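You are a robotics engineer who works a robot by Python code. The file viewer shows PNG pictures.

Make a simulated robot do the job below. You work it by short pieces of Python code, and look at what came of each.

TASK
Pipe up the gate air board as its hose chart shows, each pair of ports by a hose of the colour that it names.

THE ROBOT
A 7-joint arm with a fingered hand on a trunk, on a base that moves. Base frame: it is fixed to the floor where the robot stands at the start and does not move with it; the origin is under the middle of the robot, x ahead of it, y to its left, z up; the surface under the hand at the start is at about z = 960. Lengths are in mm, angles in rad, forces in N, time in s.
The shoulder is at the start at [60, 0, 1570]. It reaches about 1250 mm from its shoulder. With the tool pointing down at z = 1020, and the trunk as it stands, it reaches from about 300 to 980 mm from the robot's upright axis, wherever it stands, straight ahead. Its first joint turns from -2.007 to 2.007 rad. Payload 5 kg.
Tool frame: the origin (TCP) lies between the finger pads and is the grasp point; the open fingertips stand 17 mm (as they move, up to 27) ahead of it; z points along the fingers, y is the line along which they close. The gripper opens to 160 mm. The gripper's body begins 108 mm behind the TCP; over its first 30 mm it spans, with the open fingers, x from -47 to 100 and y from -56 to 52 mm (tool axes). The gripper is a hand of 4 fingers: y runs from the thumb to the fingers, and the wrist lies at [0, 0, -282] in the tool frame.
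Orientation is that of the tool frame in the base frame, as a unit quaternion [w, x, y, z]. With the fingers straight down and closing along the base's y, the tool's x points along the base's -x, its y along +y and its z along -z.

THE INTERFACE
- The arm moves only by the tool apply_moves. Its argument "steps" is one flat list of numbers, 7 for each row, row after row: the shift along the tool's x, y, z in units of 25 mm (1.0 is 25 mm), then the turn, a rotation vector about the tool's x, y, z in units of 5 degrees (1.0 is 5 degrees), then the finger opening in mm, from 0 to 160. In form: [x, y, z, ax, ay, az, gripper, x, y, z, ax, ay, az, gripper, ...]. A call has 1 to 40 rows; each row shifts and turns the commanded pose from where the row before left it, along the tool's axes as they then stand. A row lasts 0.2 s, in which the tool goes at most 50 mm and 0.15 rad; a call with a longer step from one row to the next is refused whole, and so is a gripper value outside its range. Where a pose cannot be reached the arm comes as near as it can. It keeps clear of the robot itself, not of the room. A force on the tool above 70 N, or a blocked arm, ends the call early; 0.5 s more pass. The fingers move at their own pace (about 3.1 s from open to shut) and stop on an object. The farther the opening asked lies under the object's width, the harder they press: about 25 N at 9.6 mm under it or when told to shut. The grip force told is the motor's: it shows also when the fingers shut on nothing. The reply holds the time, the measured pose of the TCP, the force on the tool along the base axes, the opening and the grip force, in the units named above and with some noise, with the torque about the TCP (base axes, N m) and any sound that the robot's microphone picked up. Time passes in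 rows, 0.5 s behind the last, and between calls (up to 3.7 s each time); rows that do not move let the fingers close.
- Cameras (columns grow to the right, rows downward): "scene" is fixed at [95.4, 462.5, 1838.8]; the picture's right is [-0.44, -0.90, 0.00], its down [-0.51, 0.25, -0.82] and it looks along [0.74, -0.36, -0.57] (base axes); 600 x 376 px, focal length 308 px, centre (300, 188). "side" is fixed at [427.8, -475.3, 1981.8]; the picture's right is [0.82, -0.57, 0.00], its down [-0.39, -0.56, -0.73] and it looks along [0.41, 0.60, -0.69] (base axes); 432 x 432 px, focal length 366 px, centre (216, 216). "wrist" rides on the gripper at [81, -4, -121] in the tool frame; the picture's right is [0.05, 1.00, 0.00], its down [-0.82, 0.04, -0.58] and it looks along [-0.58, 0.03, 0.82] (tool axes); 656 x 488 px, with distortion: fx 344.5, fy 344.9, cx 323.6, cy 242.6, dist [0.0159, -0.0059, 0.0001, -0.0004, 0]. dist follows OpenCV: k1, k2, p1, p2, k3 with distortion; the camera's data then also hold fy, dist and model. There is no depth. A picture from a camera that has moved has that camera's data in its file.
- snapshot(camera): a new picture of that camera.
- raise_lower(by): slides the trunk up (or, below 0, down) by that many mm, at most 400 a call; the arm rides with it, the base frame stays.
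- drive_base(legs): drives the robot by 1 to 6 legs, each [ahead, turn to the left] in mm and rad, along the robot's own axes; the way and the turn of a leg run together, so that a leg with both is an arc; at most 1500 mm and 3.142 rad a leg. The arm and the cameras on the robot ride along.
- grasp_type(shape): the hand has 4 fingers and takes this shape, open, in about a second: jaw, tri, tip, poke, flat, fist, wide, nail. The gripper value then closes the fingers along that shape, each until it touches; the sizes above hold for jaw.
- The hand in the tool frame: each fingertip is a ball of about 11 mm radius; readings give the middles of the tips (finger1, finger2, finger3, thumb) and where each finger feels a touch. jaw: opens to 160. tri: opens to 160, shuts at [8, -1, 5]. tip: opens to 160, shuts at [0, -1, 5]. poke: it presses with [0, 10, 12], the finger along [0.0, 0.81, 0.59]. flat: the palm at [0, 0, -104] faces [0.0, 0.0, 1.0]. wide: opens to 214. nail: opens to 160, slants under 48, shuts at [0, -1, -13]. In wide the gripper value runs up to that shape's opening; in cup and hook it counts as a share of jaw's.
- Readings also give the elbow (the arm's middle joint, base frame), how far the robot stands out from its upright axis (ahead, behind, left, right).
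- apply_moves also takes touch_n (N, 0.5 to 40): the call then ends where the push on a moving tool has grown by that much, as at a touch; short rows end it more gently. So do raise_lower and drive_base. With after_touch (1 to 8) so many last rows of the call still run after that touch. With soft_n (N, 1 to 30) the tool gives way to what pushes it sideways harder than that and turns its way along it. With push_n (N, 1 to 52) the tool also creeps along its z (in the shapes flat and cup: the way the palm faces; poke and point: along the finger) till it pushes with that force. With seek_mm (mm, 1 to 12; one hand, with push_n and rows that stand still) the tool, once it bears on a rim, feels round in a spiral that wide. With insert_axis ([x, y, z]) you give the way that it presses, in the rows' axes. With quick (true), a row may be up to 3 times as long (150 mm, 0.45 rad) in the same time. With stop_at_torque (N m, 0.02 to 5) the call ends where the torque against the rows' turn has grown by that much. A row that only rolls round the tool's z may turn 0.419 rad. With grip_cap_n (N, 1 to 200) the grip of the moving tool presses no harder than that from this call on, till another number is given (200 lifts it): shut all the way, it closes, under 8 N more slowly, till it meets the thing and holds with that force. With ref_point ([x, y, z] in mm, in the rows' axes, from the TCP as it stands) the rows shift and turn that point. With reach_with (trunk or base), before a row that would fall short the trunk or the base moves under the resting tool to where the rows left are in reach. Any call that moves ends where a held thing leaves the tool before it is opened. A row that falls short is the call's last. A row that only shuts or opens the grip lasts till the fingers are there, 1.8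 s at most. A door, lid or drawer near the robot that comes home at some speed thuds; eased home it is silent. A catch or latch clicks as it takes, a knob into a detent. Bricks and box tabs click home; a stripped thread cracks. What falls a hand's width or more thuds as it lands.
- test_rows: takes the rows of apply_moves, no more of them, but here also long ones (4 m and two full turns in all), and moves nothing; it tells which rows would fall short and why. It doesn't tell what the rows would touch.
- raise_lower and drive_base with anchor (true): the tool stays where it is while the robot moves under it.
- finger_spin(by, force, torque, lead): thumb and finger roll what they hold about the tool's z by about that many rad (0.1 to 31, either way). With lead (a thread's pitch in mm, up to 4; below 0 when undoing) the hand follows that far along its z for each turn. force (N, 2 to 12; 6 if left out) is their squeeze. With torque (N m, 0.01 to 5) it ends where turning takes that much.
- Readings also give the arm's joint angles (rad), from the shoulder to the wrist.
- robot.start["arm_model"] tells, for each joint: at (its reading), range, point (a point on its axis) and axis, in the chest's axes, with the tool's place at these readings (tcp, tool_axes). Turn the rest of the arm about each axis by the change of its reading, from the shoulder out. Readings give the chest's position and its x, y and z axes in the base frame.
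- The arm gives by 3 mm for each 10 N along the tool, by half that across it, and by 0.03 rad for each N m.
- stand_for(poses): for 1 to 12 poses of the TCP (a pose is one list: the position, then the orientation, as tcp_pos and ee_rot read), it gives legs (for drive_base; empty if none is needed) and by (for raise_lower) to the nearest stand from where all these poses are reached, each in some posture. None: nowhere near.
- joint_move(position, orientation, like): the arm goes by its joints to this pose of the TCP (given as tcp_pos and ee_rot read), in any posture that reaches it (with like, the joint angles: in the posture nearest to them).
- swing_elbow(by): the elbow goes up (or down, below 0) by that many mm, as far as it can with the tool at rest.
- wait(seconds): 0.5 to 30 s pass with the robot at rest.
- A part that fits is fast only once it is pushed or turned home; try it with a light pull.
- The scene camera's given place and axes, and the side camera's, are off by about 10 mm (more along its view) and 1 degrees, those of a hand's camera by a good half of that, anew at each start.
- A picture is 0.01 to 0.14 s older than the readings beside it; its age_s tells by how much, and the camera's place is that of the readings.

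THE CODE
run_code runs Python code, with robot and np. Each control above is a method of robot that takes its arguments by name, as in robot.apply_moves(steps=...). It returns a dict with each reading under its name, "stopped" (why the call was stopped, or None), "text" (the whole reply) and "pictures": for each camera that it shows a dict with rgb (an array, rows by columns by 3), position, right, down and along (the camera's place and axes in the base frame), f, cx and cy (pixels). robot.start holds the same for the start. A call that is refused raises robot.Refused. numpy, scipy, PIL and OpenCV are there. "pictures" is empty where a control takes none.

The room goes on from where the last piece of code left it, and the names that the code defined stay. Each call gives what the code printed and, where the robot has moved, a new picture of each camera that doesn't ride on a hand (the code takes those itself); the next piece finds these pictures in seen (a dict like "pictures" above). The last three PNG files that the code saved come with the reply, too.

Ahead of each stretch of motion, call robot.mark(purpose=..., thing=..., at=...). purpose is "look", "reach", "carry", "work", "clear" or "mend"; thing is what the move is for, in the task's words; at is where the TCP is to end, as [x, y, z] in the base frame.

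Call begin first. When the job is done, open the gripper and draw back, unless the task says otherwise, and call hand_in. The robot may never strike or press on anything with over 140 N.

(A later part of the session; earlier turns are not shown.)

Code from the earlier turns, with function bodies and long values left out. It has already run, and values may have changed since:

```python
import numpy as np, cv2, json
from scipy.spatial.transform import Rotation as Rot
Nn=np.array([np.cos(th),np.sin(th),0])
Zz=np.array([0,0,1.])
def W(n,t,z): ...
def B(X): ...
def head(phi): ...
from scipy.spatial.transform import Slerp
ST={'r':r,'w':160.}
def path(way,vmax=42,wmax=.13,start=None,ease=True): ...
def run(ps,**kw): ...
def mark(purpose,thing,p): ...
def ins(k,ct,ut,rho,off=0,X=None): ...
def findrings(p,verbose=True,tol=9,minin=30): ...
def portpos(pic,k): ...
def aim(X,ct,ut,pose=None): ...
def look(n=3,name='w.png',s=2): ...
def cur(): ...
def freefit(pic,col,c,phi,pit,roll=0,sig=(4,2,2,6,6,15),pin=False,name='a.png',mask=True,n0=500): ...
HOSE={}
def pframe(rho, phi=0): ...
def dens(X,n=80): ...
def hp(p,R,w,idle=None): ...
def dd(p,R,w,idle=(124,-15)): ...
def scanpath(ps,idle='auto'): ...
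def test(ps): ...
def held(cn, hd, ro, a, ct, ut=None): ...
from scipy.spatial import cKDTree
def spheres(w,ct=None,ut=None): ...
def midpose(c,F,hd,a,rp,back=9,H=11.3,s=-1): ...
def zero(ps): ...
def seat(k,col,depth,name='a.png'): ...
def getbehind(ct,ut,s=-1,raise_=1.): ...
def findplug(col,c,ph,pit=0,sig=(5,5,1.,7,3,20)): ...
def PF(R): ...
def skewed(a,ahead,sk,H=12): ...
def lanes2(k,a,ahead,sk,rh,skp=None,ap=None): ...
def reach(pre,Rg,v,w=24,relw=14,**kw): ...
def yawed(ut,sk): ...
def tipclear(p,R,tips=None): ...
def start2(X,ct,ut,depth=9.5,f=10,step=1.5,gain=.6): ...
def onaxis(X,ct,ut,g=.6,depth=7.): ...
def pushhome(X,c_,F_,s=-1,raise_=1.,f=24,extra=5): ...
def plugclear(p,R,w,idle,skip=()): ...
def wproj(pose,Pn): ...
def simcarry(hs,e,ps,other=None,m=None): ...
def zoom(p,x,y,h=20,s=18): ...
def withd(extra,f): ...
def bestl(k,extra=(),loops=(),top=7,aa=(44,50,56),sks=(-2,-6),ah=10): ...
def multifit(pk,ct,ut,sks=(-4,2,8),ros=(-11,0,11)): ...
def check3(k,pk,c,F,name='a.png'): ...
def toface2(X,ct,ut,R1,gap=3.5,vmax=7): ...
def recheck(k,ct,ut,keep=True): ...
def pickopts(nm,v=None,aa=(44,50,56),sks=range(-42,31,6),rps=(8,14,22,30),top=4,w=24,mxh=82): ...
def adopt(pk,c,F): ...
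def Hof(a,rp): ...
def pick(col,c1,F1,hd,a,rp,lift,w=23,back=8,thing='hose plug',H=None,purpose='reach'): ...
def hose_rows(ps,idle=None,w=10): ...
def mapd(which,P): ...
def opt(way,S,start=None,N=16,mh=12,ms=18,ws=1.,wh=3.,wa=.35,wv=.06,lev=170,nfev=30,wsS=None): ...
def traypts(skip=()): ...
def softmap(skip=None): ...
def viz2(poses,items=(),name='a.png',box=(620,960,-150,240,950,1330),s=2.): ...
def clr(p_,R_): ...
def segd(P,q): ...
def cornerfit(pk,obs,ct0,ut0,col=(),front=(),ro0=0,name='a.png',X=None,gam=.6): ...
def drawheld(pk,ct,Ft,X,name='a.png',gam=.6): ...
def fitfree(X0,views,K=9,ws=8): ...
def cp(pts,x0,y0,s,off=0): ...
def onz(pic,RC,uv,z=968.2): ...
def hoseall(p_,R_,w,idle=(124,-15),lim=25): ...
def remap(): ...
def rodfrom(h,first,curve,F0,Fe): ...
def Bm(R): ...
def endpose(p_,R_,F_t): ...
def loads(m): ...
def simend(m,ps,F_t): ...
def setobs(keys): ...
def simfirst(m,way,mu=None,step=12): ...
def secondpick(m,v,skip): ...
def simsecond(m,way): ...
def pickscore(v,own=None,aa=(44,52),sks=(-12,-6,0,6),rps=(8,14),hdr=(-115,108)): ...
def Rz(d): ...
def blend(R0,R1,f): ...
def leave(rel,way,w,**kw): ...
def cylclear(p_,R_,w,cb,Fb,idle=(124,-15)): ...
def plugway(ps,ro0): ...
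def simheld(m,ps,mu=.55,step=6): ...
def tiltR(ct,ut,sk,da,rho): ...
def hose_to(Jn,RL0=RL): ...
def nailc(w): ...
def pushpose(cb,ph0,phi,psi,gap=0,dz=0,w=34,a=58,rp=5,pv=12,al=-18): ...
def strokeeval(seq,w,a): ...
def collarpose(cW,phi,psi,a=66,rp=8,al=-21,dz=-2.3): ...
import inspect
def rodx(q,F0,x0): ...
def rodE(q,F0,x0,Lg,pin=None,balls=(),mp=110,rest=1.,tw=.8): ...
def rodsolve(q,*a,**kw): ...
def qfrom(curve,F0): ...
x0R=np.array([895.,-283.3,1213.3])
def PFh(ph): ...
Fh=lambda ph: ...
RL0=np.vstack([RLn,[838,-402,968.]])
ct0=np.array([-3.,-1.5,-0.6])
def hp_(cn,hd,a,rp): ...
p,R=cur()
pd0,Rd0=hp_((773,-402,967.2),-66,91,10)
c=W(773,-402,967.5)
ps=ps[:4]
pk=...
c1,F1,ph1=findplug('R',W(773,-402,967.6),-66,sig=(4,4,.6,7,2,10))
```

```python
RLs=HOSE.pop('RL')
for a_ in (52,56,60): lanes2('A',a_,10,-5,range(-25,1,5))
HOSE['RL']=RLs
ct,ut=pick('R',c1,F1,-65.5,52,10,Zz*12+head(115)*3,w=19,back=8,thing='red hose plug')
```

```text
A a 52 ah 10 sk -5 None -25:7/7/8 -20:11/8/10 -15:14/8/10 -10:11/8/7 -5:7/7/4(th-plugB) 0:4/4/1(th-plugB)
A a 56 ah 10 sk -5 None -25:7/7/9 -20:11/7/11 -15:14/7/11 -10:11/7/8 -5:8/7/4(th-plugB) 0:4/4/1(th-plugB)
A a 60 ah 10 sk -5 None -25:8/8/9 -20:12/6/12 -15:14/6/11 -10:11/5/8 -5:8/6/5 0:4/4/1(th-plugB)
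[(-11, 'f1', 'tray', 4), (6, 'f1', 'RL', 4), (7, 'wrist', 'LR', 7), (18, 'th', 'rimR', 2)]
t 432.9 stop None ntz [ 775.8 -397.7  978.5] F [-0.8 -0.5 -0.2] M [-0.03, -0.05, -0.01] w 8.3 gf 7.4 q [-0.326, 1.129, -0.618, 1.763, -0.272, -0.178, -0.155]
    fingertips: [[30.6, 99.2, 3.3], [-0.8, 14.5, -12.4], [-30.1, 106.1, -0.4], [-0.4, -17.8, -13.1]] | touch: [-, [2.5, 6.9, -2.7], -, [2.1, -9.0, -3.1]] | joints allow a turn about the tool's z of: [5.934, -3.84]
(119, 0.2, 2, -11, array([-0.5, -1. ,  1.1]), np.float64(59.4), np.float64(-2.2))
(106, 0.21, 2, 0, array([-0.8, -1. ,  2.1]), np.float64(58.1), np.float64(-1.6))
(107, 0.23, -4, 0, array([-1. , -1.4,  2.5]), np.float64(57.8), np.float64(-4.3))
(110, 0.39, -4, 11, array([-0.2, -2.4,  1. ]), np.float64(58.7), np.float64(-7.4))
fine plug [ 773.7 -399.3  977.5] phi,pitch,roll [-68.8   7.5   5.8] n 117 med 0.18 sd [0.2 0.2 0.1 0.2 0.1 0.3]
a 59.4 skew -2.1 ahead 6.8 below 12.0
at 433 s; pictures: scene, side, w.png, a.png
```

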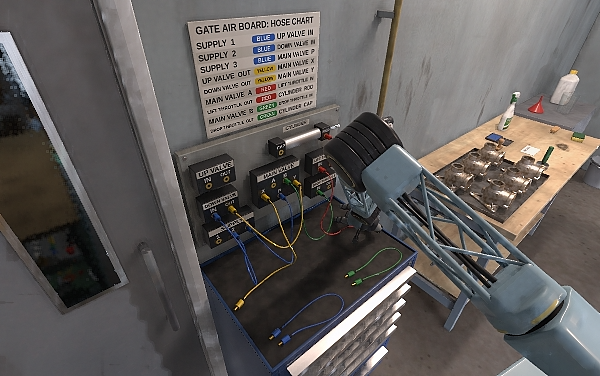

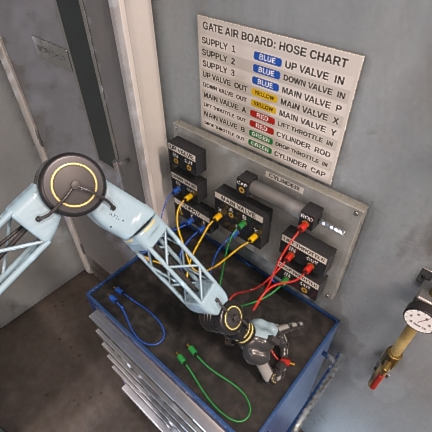

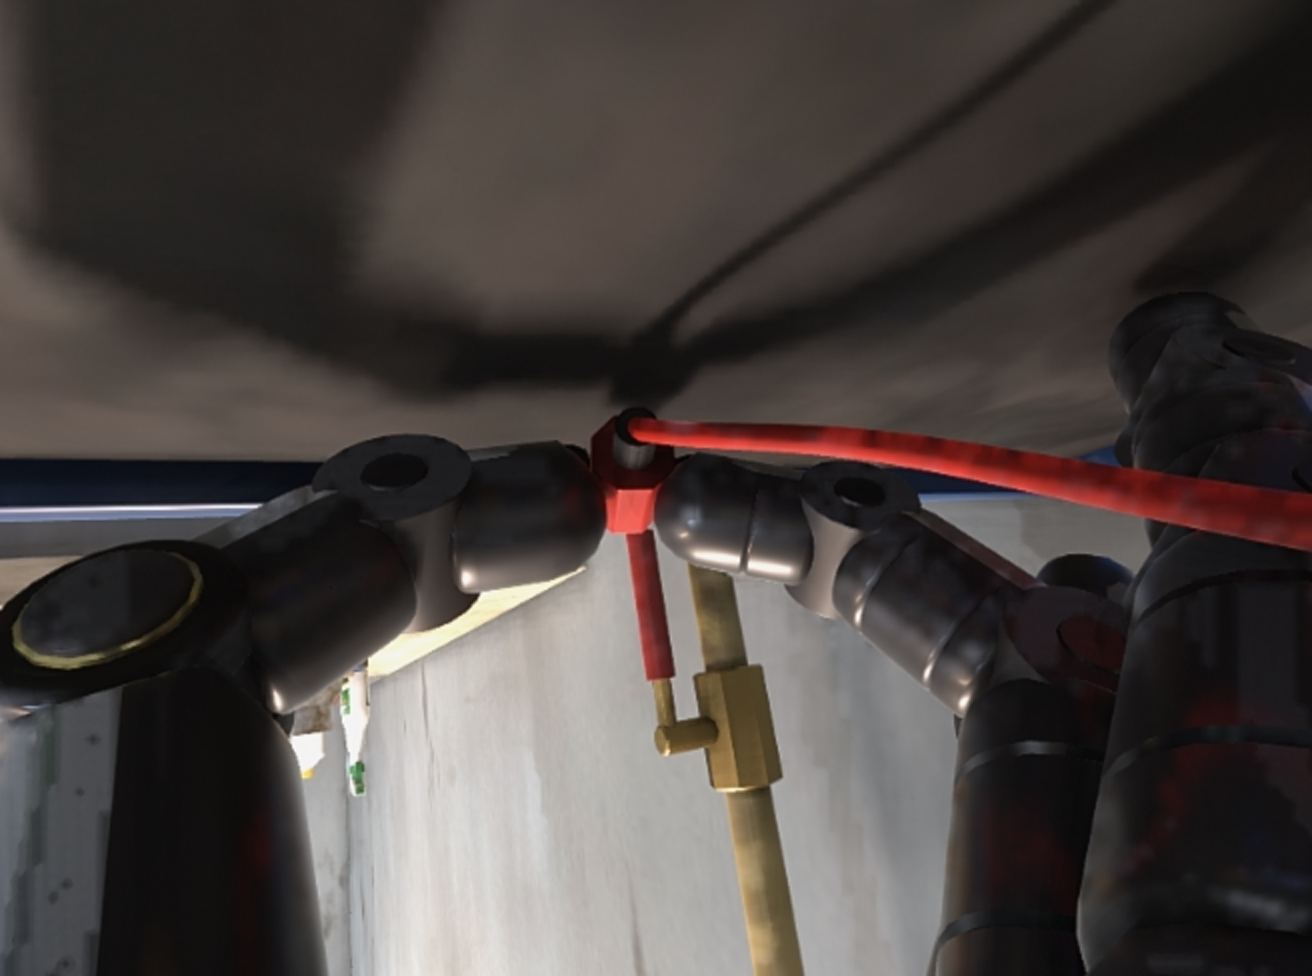

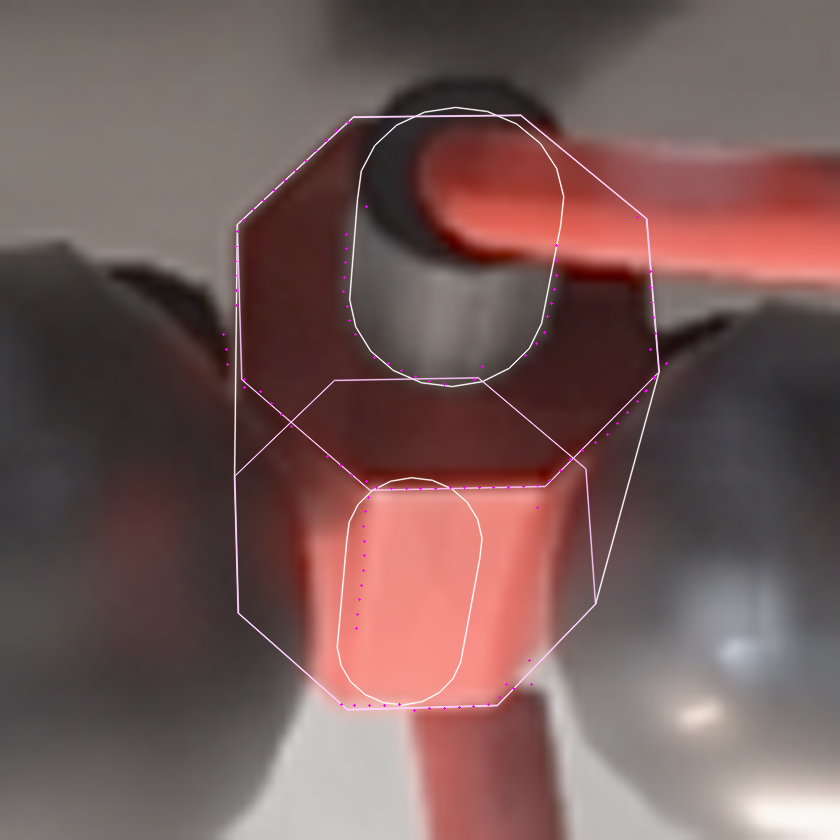

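```python
RLs=HOSE.pop('RL')
for a_,ah in ((56,7),(60,7),(63,7)):
    for sk in (-2,-6): lanes2('A',a_,ah,sk,range(-25,-4,5))
src=inspect.getsource(rodE).replace("if pin is not None: d=X[-1,:2]-pin; E+=.5*30*d@d; f[-1,:2]+=30*d","if pin is not None: m_=len(pin); d=X[-1,:m_]-pin; E+=.5*30*d@d; f[-1,:m_]+=30*d")
exec(src)
best=[]
for ro in range(-180,180,30):
  for Lg in (80,95,115):
    F0=pframe(ro); e=0
    for ob,pin in ((RL0,RL0[-1]),(RLs,RLs[-1])):
        q,E=rodsolve(qfrom(ob,F0),F0,x0R,Lg,pin=pin,mp=0); X,_=rodx(q,F0,x0R); e+=np.linalg.norm(ob[:,None]-dens(X,300)[None],axis=2).min(1).mean()/2
    best.append((round(e,1),ro,Lg))
print(sorted(best)[:8])
```

```text
A a 56 ah 7 sk -2 None -25:7/-1/8(f3-DOWN) -20:11/-1/10(f3-DOWN) -15:13/-1/9(f3-DOWN) -10:10/-1/7(f3-DOWN) -5:6/-1/4(f3-DOWN)
A a 56 ah 7 sk -6 None -25:6/6/9 -20:10/7/11 -15:14/6/11 -10:11/6/8 -5:8/6/4(th-plugB)
A a 60 ah 7 sk -2 None -25:8/0/9(f3-DOWN) -20:12/-2/9(f3-DOWN) -15:14/-2/8(f3-DOWN) -10:10/-2/8(f3-DOWN) -5:6/-2/5(f3-DOWN)
A a 60 ah 7 sk -6 None -25:7/7/9 -20:11/6/12 -15:14/5/11 -10:12/5/8 -5:8/5/5
A a 63 ah 7 sk -2 None -25:8/1/9(f3-DOWN) -20:12/-3/7(f3-DOWN) -15:14/-3/7(f3-DOWN) -10:10/-3/7(f3-DOWN) -5:7/-3/5(f3-DOWN)
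A a 63 ah 7 sk -6 None -25:7/7/10 -20:11/5/12 -15:15/4/12(f3-DOWN) -10:11/4/9(f3-DOWN) -5:8/4/5(f3-DOWN)
[(np.float64(12.5), -30, 115), (np.float64(12.5), 0, 115), (np.float64(13.2), 30, 115), (np.float64(13.9), -60, 115), (np.float64(14.3), 60, 115), (np.float64(15.4), 90, 115), (np.float64(16.5), 120, 115), (np.float64(16.6), -90, 115)]
at 433 s; pictures: none, as the robot has not moved
```

```python
softmap('R2b')
goal=ins('A',ct,yawed(ut,-5),-17,40); print(B(goal[0]).round())
vias=[held((735,-370,1010),-62,10,54,ct),held((690,-300,1110),-45,4,56,ct),held((700,-170,1200),-18,-8,58,ct),held((780,-85,1235),-3,-15,59,ct),goal]
S=spheres(10,ct,ut)
way=opt(vias,S,ms=22,N=14,ws=1.2,wa=.7,wv=.12,nfev=8)
ps=zero(path([(a_,b_,0) for a_,b_ in way],vmax=36,wmax=.12))
hose_rows(ps); test(ps)
F0=pframe(-15); q,E=rodsolve(qfrom(RLs,F0),F0,x0R,115,pin=RLs[-1],mp=0); SIM=[]
for p_,R_,_ in ps:
    j=B(p_+R_@(ct-ut*20)); q,E=rodsolve(q,F0,x0R,115,pin=j,mp=0); X,_=rodx(q,F0,x0R); SIM.append(X); Xd=dens(X,200)[:-10]
    P,r_,nm=hp(p_,R_,10,None); d=(np.linalg.norm(P[:,None]-Xd[None],axis=2)-r_[:,None]).min(1)-2
    print(j.round(),'belly',X[X[:,2].argmin()].round(),'end dir tool',(Bm(R_).T@(X[-3]-X[-1])).round(),round(d.min()),nm[d.argmin()],{k:round(cKDTree(L).query(Xd)[0].min()) for k,L in HOSE.items() if cKDTree(L).query(Xd)[0].min()<25})
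```

```text
[ 874.  -67. 1230.]
opt 5339 -> 2177 it 7
[ 764. -395.  990.] hd -52 pit 50 {'LR': (18, 'wrist')} (9, 'f1', 'tray')
[ 745. -390. 1012.] hd -51 pit 48 {} (25, 'f1', 'tray')
[ 725. -381. 1036.] hd -50 pit 47 {'LR': (20, 'body')} (43, 'f1', 'tray')
[ 710. -370. 1060.] hd -48 pit 47 {'LR': (21, 'body')} (60, 'f1', 'tray')
[ 700. -353. 1082.] hd -44 pit 48 {'LR': (23, 'f3')} (79, 'f1', 'tray')
[ 697. -331. 1103.] hd -40 pit 49 {} (97, 'f1', 'tray')
[ 701. -305. 1123.] hd -34 pit 50 {} (99, 'f2', 'tray')
[ 709. -277. 1140.] hd -29 pit 51 {} (99, 'f2', 'tray')
[ 721. -248. 1155.] hd -23 pit 52 {'LR': (22, 'th')} (99, 'f2', 'tray')
[ 736. -219. 1169.] hd -19 pit 53 {} (99, 'f2', 'tray')
[ 753. -191. 1182.] hd -15 pit 54 {} (94, 'f3', 'plugP')
[ 772. -164. 1193.] hd -13 pit 54 {} (86, 'f3', 'plugP')
[ 793. -138. 1203.] hd -12 pit 55 {} (67, 'f3', 'plugX')
[ 816. -114. 1212.] hd -14 pit 55 {'XL': (19, 'f3')} (49, 'f3', 'plugX')
[ 842.  -92. 1220.] hd -18 pit 56 {'XL': (22, 'f1')} (31, 'f3', 'plugX')
[ 863.  -75. 1227.] hd -24 pit 56 {'XL': (22, 'f1')} (29, 'f3', 'plugX')
[ 874.  -67. 1230.] hd -26 pit 56 {} (27, 'th', 'plugB')
17 rows [(9, 'f1', 'tray', 0), (18, 'wrist', 'LR', 0), (19, 'f3', 'XL', 13), (27, 'th', 'plugB', 16), (29, 'f3', 'plugX', 15), (29, 'th', 'BT', 14)] 
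  every row is in reach
fingertips at the last pose, as now bent (base frame): [[814.0, 218.0, 1180.0], [856.0, 157.0, 1235.0], [857.0, 251.0, 1207.0], [864.0, 129.0, 1247.0]]
[ 756. -379.  986.] belly [ 755. -381.  984.] end dir tool [ 12.  27. -18.] 6 f1 {}
[ 735. -374. 1007.] belly [ 734. -377. 1005.] end dir tool [ 10.  32. -10.] -1 f1 {}
[ 714. -367. 1032.] belly [ 829. -242. 1008.] end dir tool [ 5. 35. -1.] -9 f1 {}
[ 697. -357. 1055.] belly [ 841. -244. 1006.] end dir tool [ 1. 34.  8.] 0 f1 {}
[ 686. -341. 1078.] belly [ 840. -258. 1006.] end dir tool [-3. 31. 16.] 9 f2 {'BT': 22}
[ 682. -321. 1099.] belly [ 839. -269. 1007.] end dir tool [-6. 25. 24.] 9 nails {'BT': 18}
[ 684. -297. 1119.] belly [ 852. -271. 1007.] end dir tool [-8. 17. 30.] 9 nails {'BT': 13}
[ 692. -271. 1137.] belly [ 848. -284. 1008.] end dir tool [-7.  7. 34.] 11 nails {'BT': 8}
[ 703. -244. 1153.] belly [ 839. -296. 1012.] end dir tool [-4. -3. 35.] 13 nails {'BT': 3}
[ 717. -217. 1167.] belly [ 825. -302. 1017.] end dir tool [  0. -10.  33.] 14 nails {'BT': 2}
[ 734. -190. 1179.] belly [ 823. -291. 1022.] end dir tool [  6. -16.  31.] 16 nails {'BT': 3}
[ 753. -165. 1191.] belly [ 807. -282. 1027.] end dir tool [ 12. -18.  28.] 19 nails {'BT': 2}
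[ 774. -140. 1201.] belly [ 795. -265. 1032.] end dir tool [ 17. -18.  25.] 22 nails {'BT': 7}
[ 797. -116. 1211.] belly [ 788. -243. 1038.] end dir tool [ 21. -16.  23.] 26 nails {'BT': 15}
[ 823.  -94. 1220.] belly [ 788. -218. 1045.] end dir tool [ 24. -13.  22.] 28 nails {'BT': 5}
[ 844.  -77. 1227.] belly [ 793. -197. 1050.] end dir tool [ 26. -10.  21.] 30 nails {'BT': 13, 'DY': 18}
[ 855.  -69. 1230.] belly [ 797. -187. 1054.] end dir tool [26. -9. 21.] 31 nails {'BT': 14, 'DY': 11}
at 433 s; pictures: scene, side
```

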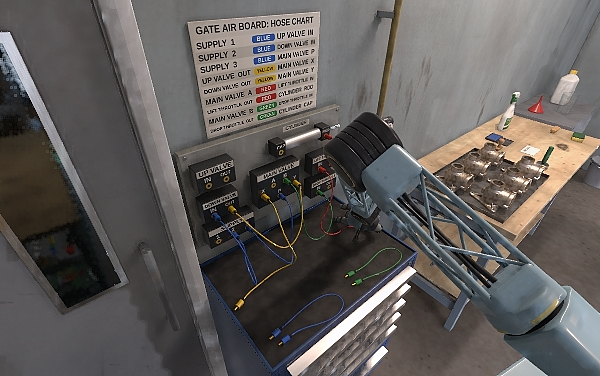

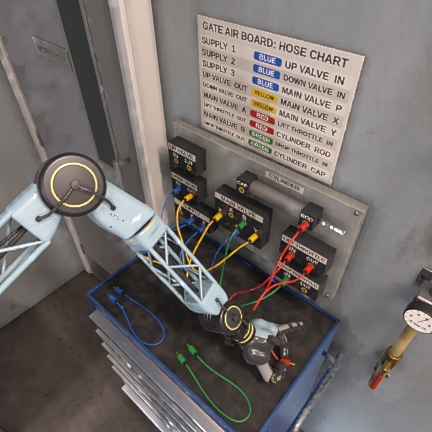

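```python
def simway(ps,q,F0,x0,ct,ut,Lg=115,pr=True):
    SIM=[]
    for p_,R_,_ in ps:
        j=B(p_+R_@(ct-ut*20)); q,E=rodsolve(q,F0,x0,Lg,pin=j,mp=0); X,_=rodx(q,F0,x0); SIM.append(X); Xd=dens(X,200)[:-12]
        P,r_,nm=hp(p_,R_,10,None); d=(np.linalg.norm(P[:,None]-Xd[None],axis=2)-r_[:,None]).min(1)-2
        if pr: print(j.round(),'end dir tool',(Bm(R_).T@(X[-3]-X[-1])).round(),'own',round(d.min()),nm[d.argmin()],'|',dd(p_,R_,10,None)[1][0],dd(p_,R_,10,None)[0][0])
    return SIM
q0,E=rodsolve(qfrom(RLs,F0),F0,x0R,115,pin=RLs[-1],mp=0)
vias=[held((745,-385,1015),-72,18,52,ct),held((705,-360,1075),-70,18,51,ct),held((690,-305,1125),-48,8,52,ct),held((715,-235,1165),-24,-2,54,ct),held((775,-150,1200),-7,-10,57,ct),held((840,-88,1225),-2,-15,59,ct),goal]
ps=zero(path([(a_,b_,0) for a_,b_ in vias],vmax=36,wmax=.13))
SIM=simway(ps,q0,F0,x0R,ct,ut); test(ps)
```

```text
[ 758. -376.  987.] end dir tool [ 15.  25. -19.] own 14 f1 | (17, 'wrist', 'LR') (17, 'f1', 'tray')
[ 743. -367. 1009.] end dir tool [ 19.  27. -11.] own 18 f2 | (31, 'body', 'LR') (48, 'f1', 'tray')
[ 724. -356. 1036.] end dir tool [20. 29.  0.] own 19 f2 | (14, 'body', 'LR') (77, 'f1', 'tray')
[ 706. -344. 1063.] end dir tool [18. 28. 10.] own 20 f2 | (15, 'body', 'LR') (89, 'f1', 'plugTI')
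[ 695. -330. 1083.] end dir tool [13. 27. 18.] own 19 f2 | (4, 'f3', 'LR') (96, 'f1', 'plugTI')
[ 688. -315. 1098.] end dir tool [ 7. 25. 23.] own 17 nails | (-3, 'f3', 'LR') (96, 'f3', 'plugTI')
[ 682. -299. 1112.] end dir tool [ 2. 22. 28.] own 15 nails | (14, 'f3', 'LR') (99, 'f2', 'tray')
[ 680. -283. 1126.] end dir tool [-3. 17. 31.] own 15 nails | (38, 'f3', 'LR') (99, 'f2', 'tray')
[ 684. -266. 1137.] end dir tool [-5. 11. 33.] own 15 nails | (50, 'f2', 'LR') (99, 'f2', 'tray')
[ 690. -248. 1149.] end dir tool [-6.  4. 34.] own 16 nails | (47, 'th', 'LR') (99, 'f2', 'tray')
[ 696. -230. 1160.] end dir tool [-6. -2. 34.] own 17 nails | (39, 'th', 'LR') (99, 'f2', 'tray')
[ 711. -207. 1172.] end dir tool [-3. -8. 34.] own 17 nails | (38, 'f3', 'DY') (96, 'f3', 'plugP')
[ 729. -182. 1183.] end dir tool [  2. -14.  32.] own 19 nails | (40, 'f3', 'BT') (81, 'f3', 'plugP')
[ 748. -157. 1195.] end dir tool [  8. -16.  30.] own 22 nails | (43, 'f3', 'XL') (75, 'f3', 'plugP')
[ 771. -133. 1205.] end dir tool [ 13. -17.  28.] own 25 nails | (18, 'f3', 'XL') (54, 'f3', 'plugX')
[ 795. -110. 1215.] end dir tool [ 18. -16.  26.] own 28 nails | (12, 'f3', 'XL') (34, 'f3', 'plugX')
[ 820.  -88. 1224.] end dir tool [ 22. -14.  24.] own 31 nails | (23, 'f1', 'XL') (23, 'f3', 'plugX')
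[ 843.  -75. 1228.] end dir tool [ 25. -11.  22.] own 34 nails | (25, 'f1', 'XL') (29, 'f3', 'plugX')
[ 855.  -69. 1230.] end dir tool [26. -9. 21.] own 35 nails | (27, 'f1', 'XL') (27, 'th', 'plugB')
19 rows [(-3, 'f3', 'LR', 5), (12, 'f3', 'XL', 15), (17, 'f1', 'tray', 0), (23, 'f3', 'plugX', 16), (26, 'f1', 'BT', 5), (27, 'th', 'plugB', 18)] 
  every row is in reach
fingertips at the last pose, as now bent (base frame): [[814.0, 218.0, 1180.0], [855.0, 157.0, 1235.0], [857.0, 251.0, 1207.0], [864.0, 129.0, 1248.0]]
at 433 s; pictures: scene, side
```

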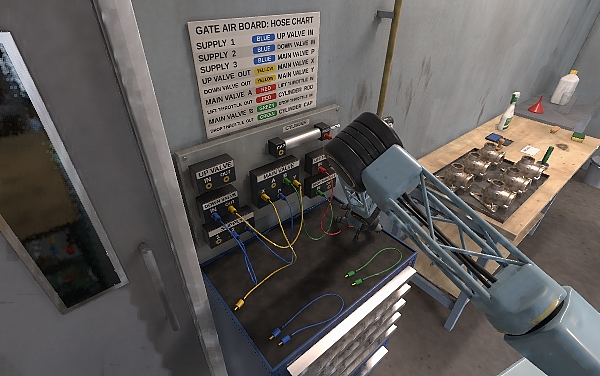

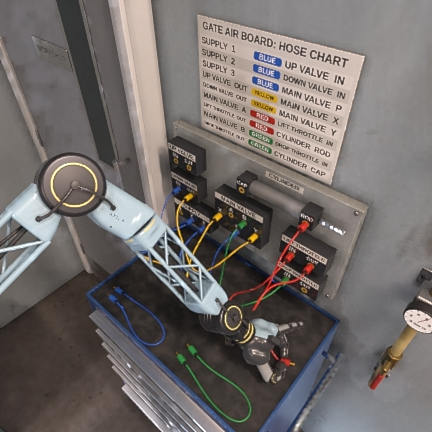

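```python
vias=[held((745,-385,1013),-72,17,52,ct),held((700,-360,1060),-69,15,51,ct),held((684,-305,1108),-48,5,52,ct),held((712,-238,1162),-24,-3,54,ct),held((775,-152,1206),-7,-10,57,ct),held((842,-90,1230),-2,-15,59,ct),goal]
ps=zero(path([(a_,b_,0) for a_,b_ in vias],vmax=36,wmax=.13))
SIM=simway(ps,q0,F0,x0R,ct,ut)
sp=scanpath(ps); print(sp)
if sp[0][0]>=8 and test(ps):
    mark('carry','red hose plug to MAIN VALVE A',ps[-1][0]); r=run(ps,grip_cap_n=17)
    pk=look(8); p,R=pk['tcp']; X,ct2,ut2=check3('A',pk,p+R@ct,R@ST['Ft'])
```

```text
[ 758. -376.  986.] end dir tool [ 15.  25. -19.] own 13 f1 | (16, 'wrist', 'LR') (17, 'f1', 'tray')
[ 741. -366. 1008.] end dir tool [ 19.  28. -11.] own 18 f2 | (31, 'body', 'LR') (45, 'f1', 'tray')
[ 719. -355. 1032.] end dir tool [18. 30. -0.] own 18 f2 | (17, 'body', 'LR') (69, 'f1', 'tray')
[ 699. -342. 1054.] end dir tool [14. 31.  9.] own 17 f2 | (21, 'body', 'LR') (89, 'f1', 'tray')
[ 688. -327. 1070.] end dir tool [ 8. 30. 16.] own 16 f2 | (15, 'f3', 'LR') (99, 'f2', 'tray')
[ 681. -311. 1085.] end dir tool [ 2. 27. 22.] own 15 nails | (14, 'f3', 'LR') (97, 'f3', 'plugTI')
[ 675. -295. 1100.] end dir tool [-3. 23. 26.] own 14 nails | (28, 'f3', 'LR') (99, 'f2', 'tray')
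[ 675. -279. 1115.] end dir tool [-6. 18. 29.] own 13 nails | (49, 'f3', 'LR') (99, 'f2', 'tray')
[ 681. -262. 1130.] end dir tool [-8. 11. 32.] own 14 nails | (60, 'f2', 'LR') (99, 'f2', 'tray')
[ 688. -245. 1145.] end dir tool [-7.  4. 34.] own 16 nails | (48, 'th', 'LR') (99, 'f2', 'tray')
[ 697. -227. 1161.] end dir tool [-6. -3. 34.] own 17 nails | (40, 'th', 'LR') (99, 'f2', 'tray')
[ 713. -204. 1174.] end dir tool [-2. -9. 34.] own 17 nails | (37, 'f3', 'DY') (94, 'f3', 'plugP')
[ 732. -180. 1188.] end dir tool [  4. -14.  32.] own 19 nails | (42, 'f3', 'BT') (81, 'f3', 'plugP')
[ 750. -156. 1201.] end dir tool [  9. -16.  30.] own 22 nails | (43, 'f3', 'XL') (74, 'f3', 'plugX')
[ 773. -133. 1212.] end dir tool [ 14. -16.  28.] own 26 nails | (21, 'f3', 'XL') (52, 'f3', 'plugX')
[ 797. -111. 1221.] end dir tool [ 19. -15.  26.] own 29 nails | (15, 'f3', 'XL') (32, 'f3', 'plugX')
[ 822.  -90. 1228.] end dir tool [ 22. -13.  24.] own 32 nails | (23, 'f3', 'XL') (21, 'f3', 'plugX')
[ 844.  -76. 1230.] end dir tool [ 25. -11.  22.] own 34 nails | (25, 'f1', 'XL') (28, 'f3', 'plugX')
[ 855.  -69. 1230.] end dir tool [26. -9. 21.] own 35 nails | (27, 'f1', 'XL') (27, 'th', 'plugB')
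[(14, 'f3', 'LR', 5), (15, 'f3', 'XL', 15), (17, 'f1', 'tray', 0), (21, 'f3', 'plugX', 16), (25, 'f1', 'BT', 5), (27, 'th', 'plugB', 18)]
19 rows [(14, 'f3', 'LR', 5), (15, 'f3', 'XL', 15), (17, 'f1', 'tray', 0), (21, 'f3', 'plugX', 16), (25, 'f1', 'BT', 5), (27, 'th', 'plugB', 18)] 
  every row is in reach
fingertips at the last pose, as now bent (base frame): [[814.0, 218.0, 1180.0], [856.0, 157.0, 1235.0], [857.0, 251.0, 1207.0], [864.0, 129.0, 1247.0]]
t 437.3 stop None ntz [ 876.3  -66.6 1228.5] F [ 0.3 -0.4 -0.7] M [0.02, 0.0, 0.0] w 6.9 gf 8.0 q [-0.22, 0.607, 0.063, 1.754, -0.939, 0.375, -0.913]
    fingertips: [[29.9, 93.1, 4.8], [0.0, 13.8, -10.9], [-30.1, 104.8, 0.2], [-0.2, -17.3, -14.0]] | touch: [-, [1.9, 6.5, -2.2], -, [2.4, -8.1, -3.3]] | joints allow a turn about the tool's z of: [5.585, -2.269]
no rings
ring shift [-0.39  1.39] n 37 med 0.07
fine plug [ 875.8  -68.5 1229.5] phi,pitch,roll [  2.4  -0.4 -23.4] n 127 med 0.17 sd [0.3 0.1 0.1 0.2 0.2 0.3]
in hand: a 59.7 skew -2.5 ahead 6.3 below 11.6
pin tip - port (n,t,z) [-24.9   1.1  -1.7] yaw,pitch 2.4 -0.4
at 438 s; pictures: scene, side, w.png, a.png
```

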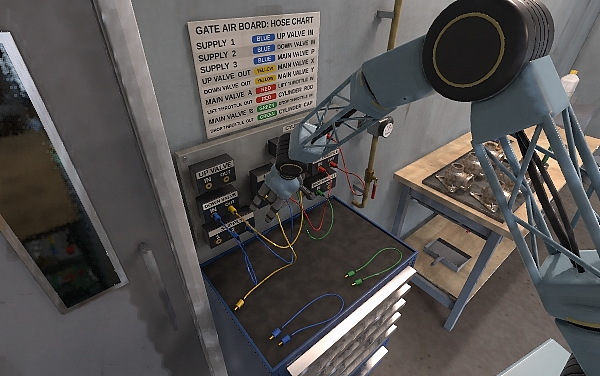

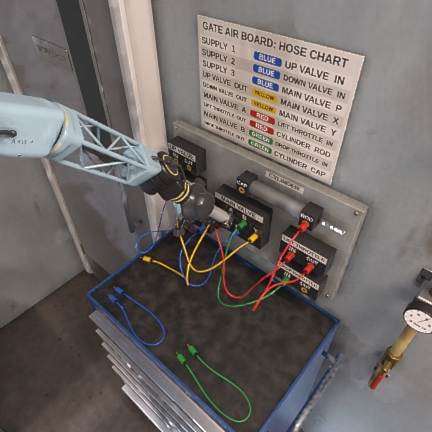

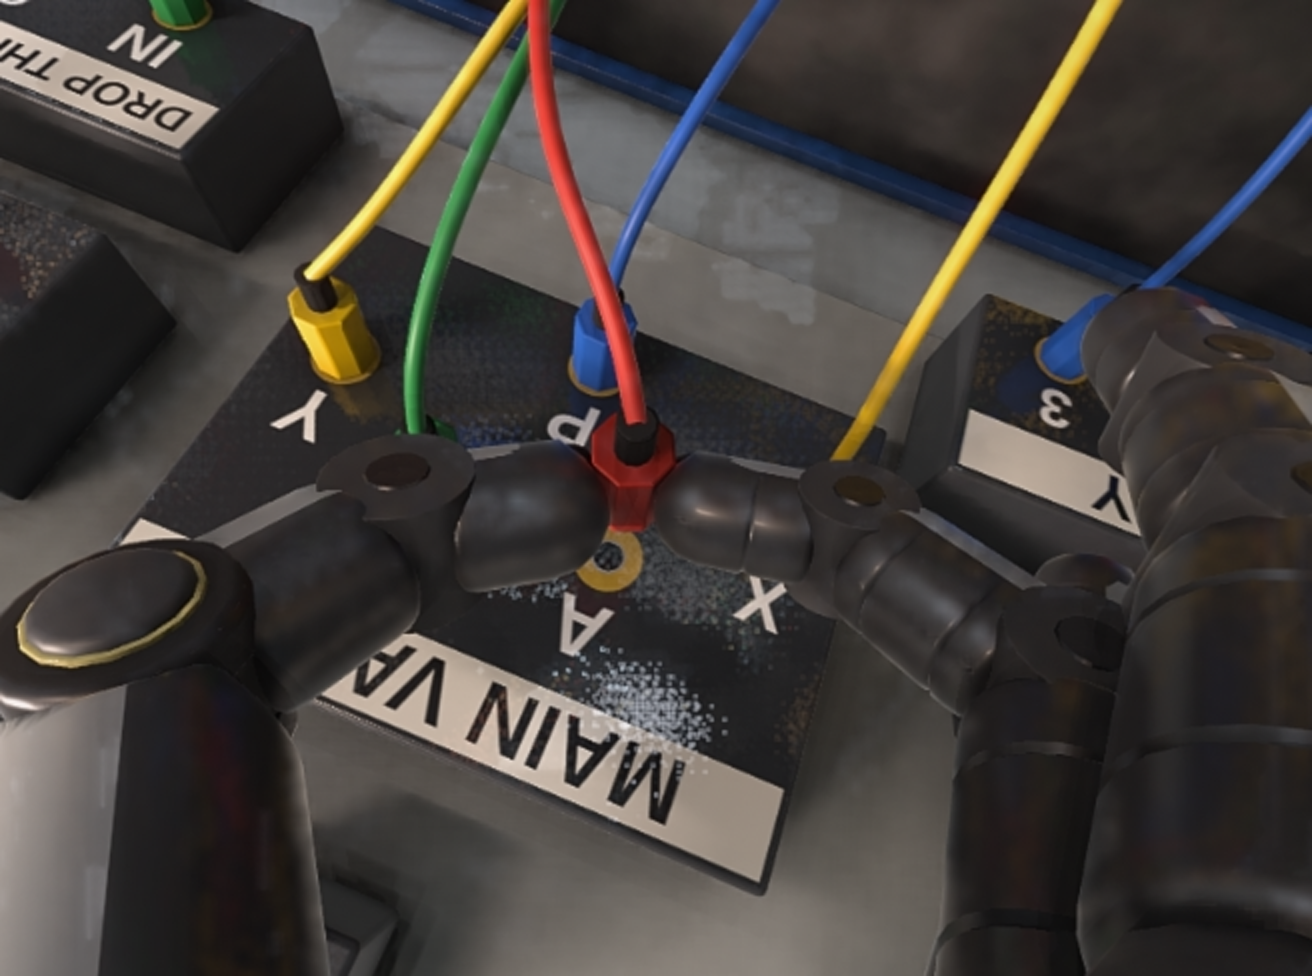

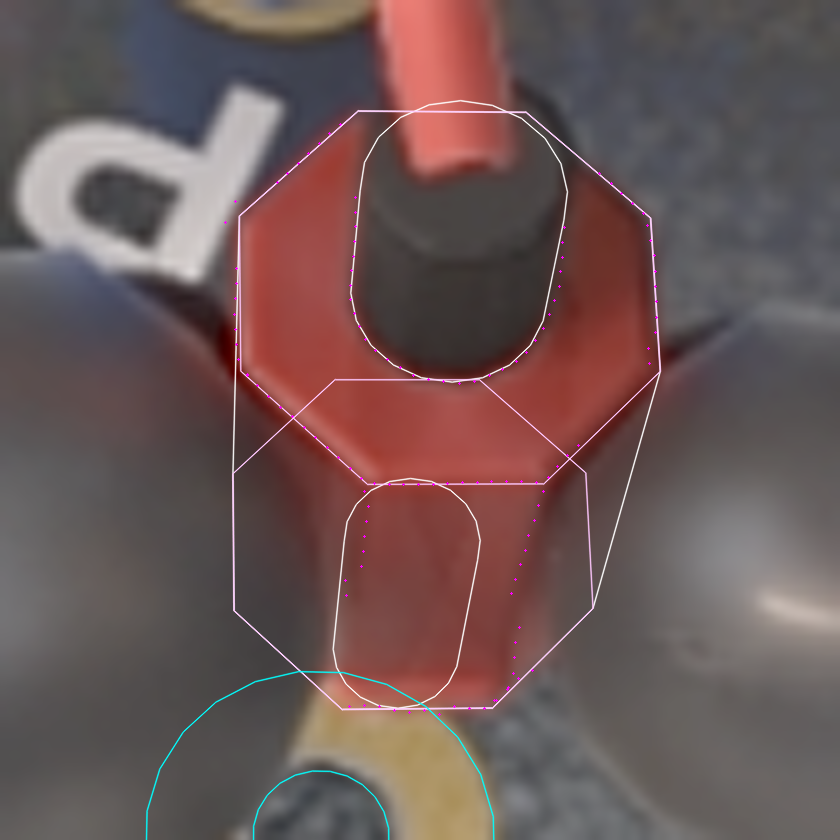

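```python
ct,ut=ct2,ut2
R1=tiltR(ct,ut,-5.5,0,-17)
for dep in (-3.5,7.5,9.3):
    q=X+Nn*dep-R1@(ct+ut*26.4); print(dep,dd(q,R1,10,None),dd(q,R1,18)[0],tipclear(q,R1))
mark('carry','red hose plug to MAIN VALVE A',X-Nn*3.5-R1@(ct+ut*26.4)); r=toface2(X,ct,ut,R1,gap=3.5)
X,ct2,ut2=recheck('A',ct,ut)
```

```text
-3.5 ([(17, 'f2', 'plugX'), (17, 'th', 'plugB')], [(22, 'f2', 'XL'), (28, 'th', 'BT')]) [(14, 'f3', 'DOWN'), (15, 'f2', 'plugX')] [(52.8, 'MAIN', array([ 865.,   10., 1183.])), (23.3, 'DOWN', array([ 913.,   37., 1209.]))]
7.5 ([(11, 'nails', 'MAIN'), (15, 'f2', 'plugX')], [(21, 'f2', 'XL'), (27, 'th', 'BT')]) [(5, 'f3', 'DOWN'), (10, 'nails', 'MAIN')] [(42.1, 'MAIN', array([ 876.,   10., 1183.])), (20.3, 'DOWN', array([ 924.,   37., 1209.]))]
9.3 ([(9, 'nails', 'MAIN'), (14, 'f2', 'plugX')], [(20, 'f2', 'XL'), (26, 'th', 'BT')]) [(3, 'f3', 'DOWN'), (8, 'nails', 'MAIN')] [(40.3, 'MAIN', array([ 878.,   10., 1183.])), (20.2, 'DOWN', array([ 926.,   37., 1209.]))]
t 439.4 stop None ntz [ 897.   -66.1 1232. ] F [ 0.3  0.5 -0.3] M [-0.02, -0.01, 0.06] w 6.9 gf 7.7 q [-0.182, 0.642, 0.117, 1.679, -0.892, 0.435, -0.997]
    fingertips: [[29.8, 94.9, 5.9], [0.0, 13.8, -10.9], [-30.1, 104.8, 0.2], [-0.2, -17.3, -14.0]] | touch: [-, [2.3, 6.7, -2.1], -, [1.9, -8.9, -2.9]] | joints allow a turn about the tool's z of: [5.585, -2.269]
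no rings
ring shift [-0.98  1.19] n 18 med 0.05
fine plug [ 898.2  -69.1 1231.9] phi,pitch,roll [  3.2  -1.7 -24.4] n 131 med 0.12 sd [0.2 0.1 0.1 0.2 0.2 0.3]
in hand: a 59.7 skew -2.1 ahead 6.4 below 11.7
pin tip - port (n,t,z) [-2.5  1.5  0.2] yaw,pitch 3.2 -1.7
plug moved in hand by 0.3 | old plug pose: pin tip - port (n,t,z) [-2.6  1.3  0.4] yaw,pitch 2.8 -1.5
at 439 s; pictures: scene, side, a.png
```

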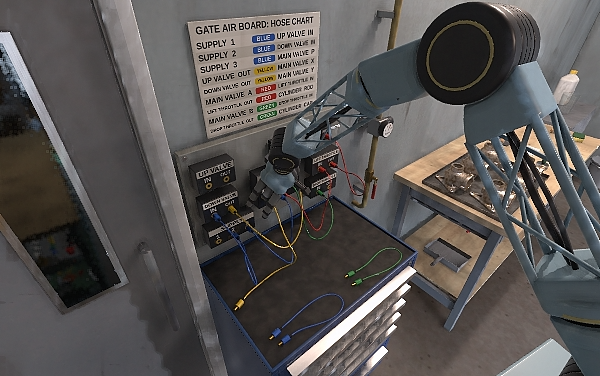

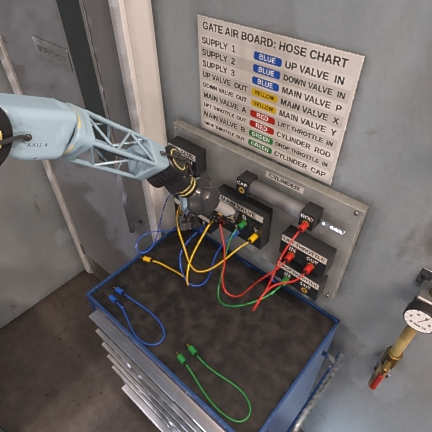

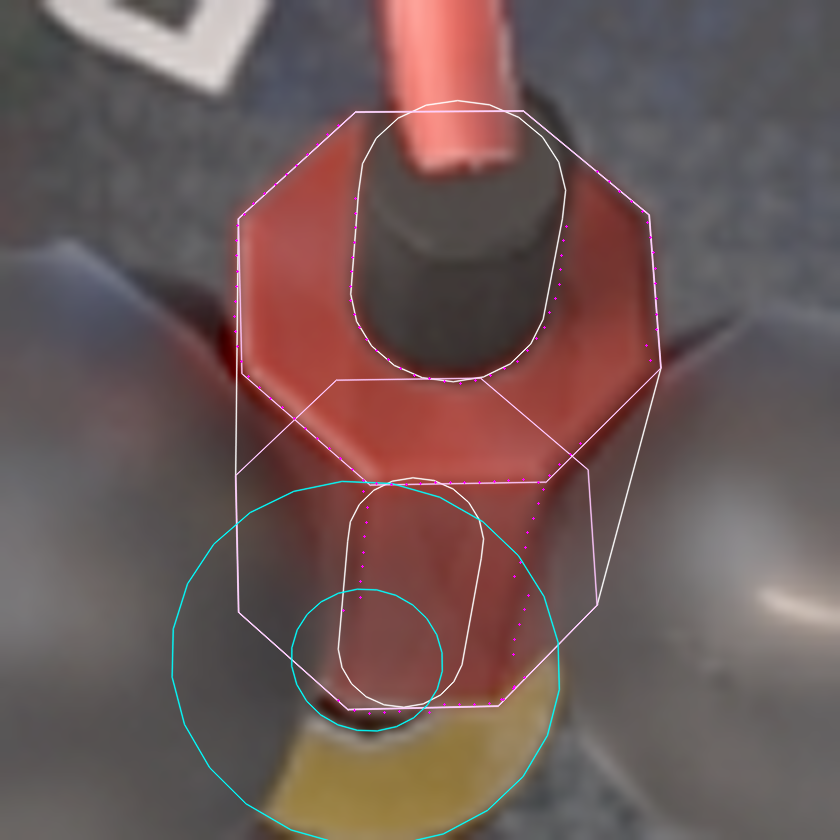

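```python
ct,ut=(ct+ct2)/2,(ut+ut2)/np.linalg.norm(ut+ut2)
mark('work','red hose plug into MAIN VALVE A',X+Nn*9.3-cur()[1]@(ct+ut*26.4)); dep=start2(X,ct,ut,depth=9.0,f=9)
pk=look(6); findrings(pk,False); X2=portpos(pk,'A'); aim(X,ct,ut); drawheld(pk,ct) if False else None
```

```text
t 441.5 stop None ntz [ 907.3  -68.9 1230.2] F [-3.  -0.4  0.5] M [-0.01, -0.04, -0.02] w 6.9 gf 17.0 q [-0.173, 0.661, 0.127, 1.648, -0.883, 0.449, -1.016]
    fingertips: [[29.8, 94.9, 5.9], [0.0, 13.8, -10.9], [-30.1, 104.8, 0.2], [-0.2, -17.3, -14.0]] | touch: [-, [1.8, 7.2, -2.1], -, [0.8, -9.7, -1.3]] | joints allow a turn about the tool's z of: [5.585, -2.094]
depth about 6.9
no rings
pin tip - port (n,t,z) [ 6.5  0.6 -1.3] yaw,pitch 3.0 -1.7
at 442 s; pictures: scene, side, w.png
```

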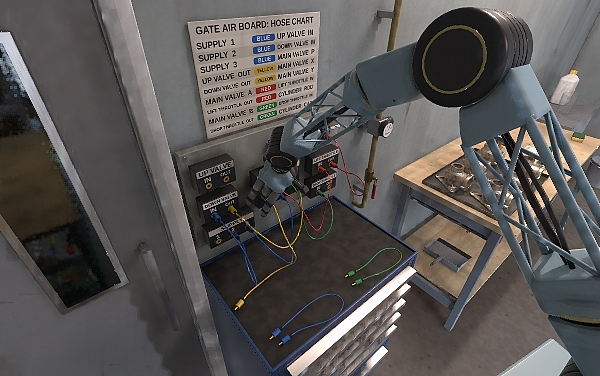

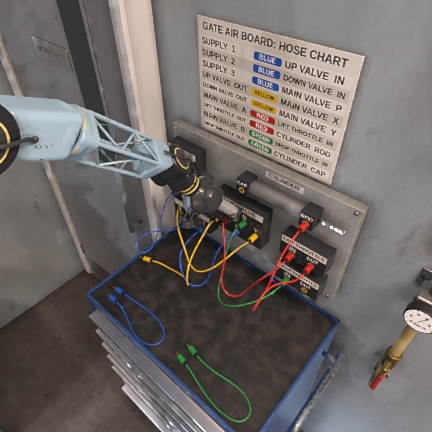

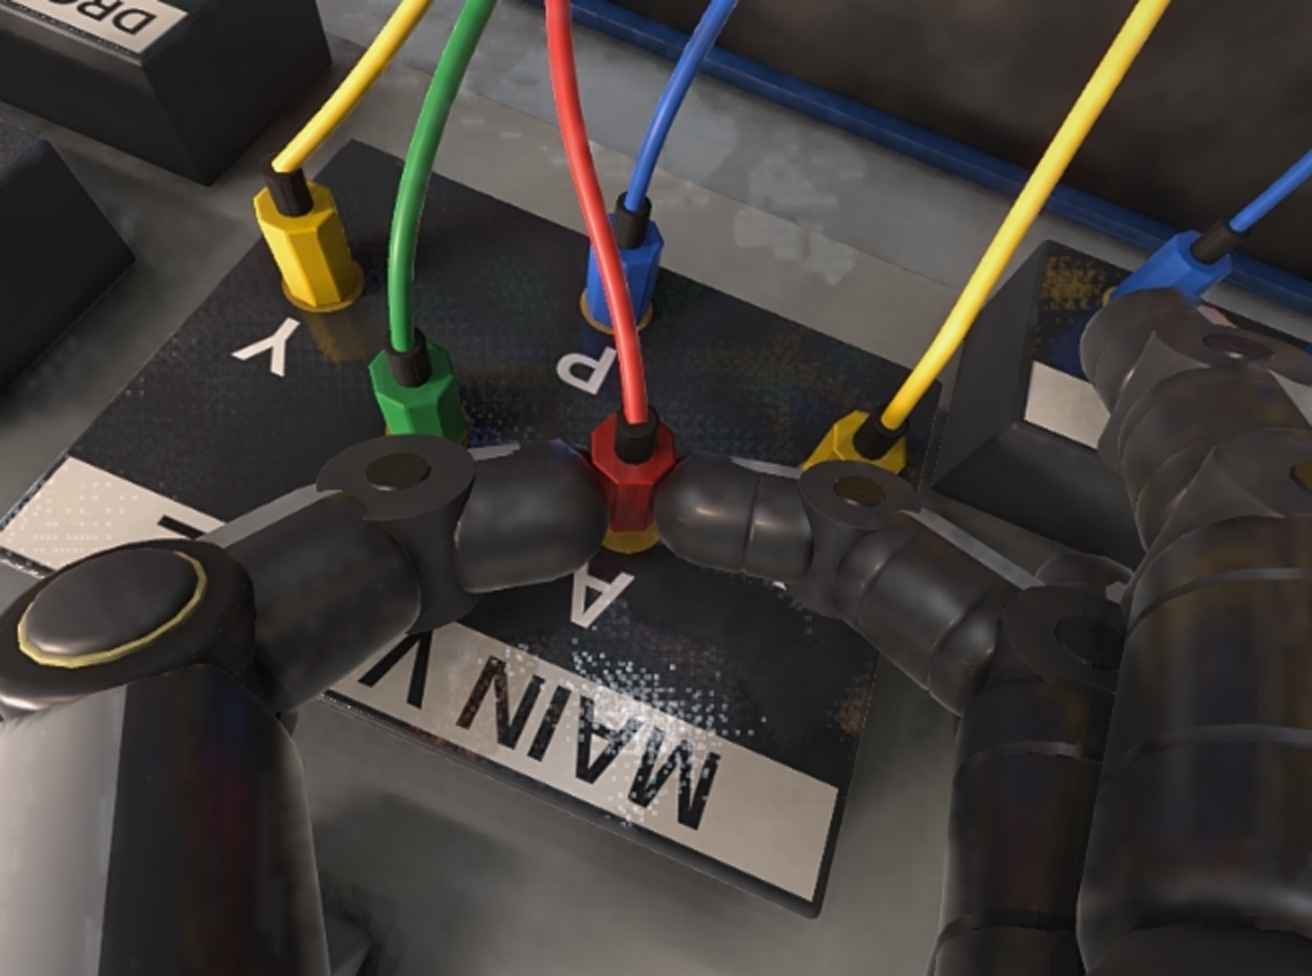

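```python
ps=getbehind(ct,ut); print([dd(p_,R_,int(max(w_,6)//2*2))[0][0] for p_,R_,w_ in ps])
r=run(ps,grip_cap_n=17)
X,c_,F_=seat('A','R',6.8)
```

```text
shift [-21.8  -2.6  -2.4]
[(7, 'f3', 'DOWN'), (8, 'f3', 'DOWN'), (12, 'th', 'plugB'), (16, 'th', 'plugB'), (18, 'f3', 'plugDO')]
t 444.1 stop None ntz [ 887.   -69.9 1227.4] F [0.6 0.4 0.1] M [-0.03, 0.01, -0.05] w 4.4 gf 0.1 q [-0.188, 0.63, 0.098, 1.712, -0.908, 0.412, -0.977]
    fingertips: [[30.2, 125.7, -15.0], [-0.1, 12.4, -11.0], [-29.9, 124.0, -14.8], [-0.2, -15.2, -14.3]] | joints allow a turn about the tool's z of: [5.585, -2.269]
no rings
fine plug [ 907.8  -69.4 1229.1] phi,pitch,roll [  3.7   1.3 -23.3] n 50 med 0.06 sd [1.  0.2 0.3 0.3 0.2 0.6]
tip-port [7.1 0.5 0.1] back face in tool [-9.4 -1.2  3.9] pinch y 0.0
at 444 s; pictures: scene, side, w.png, a.png
```

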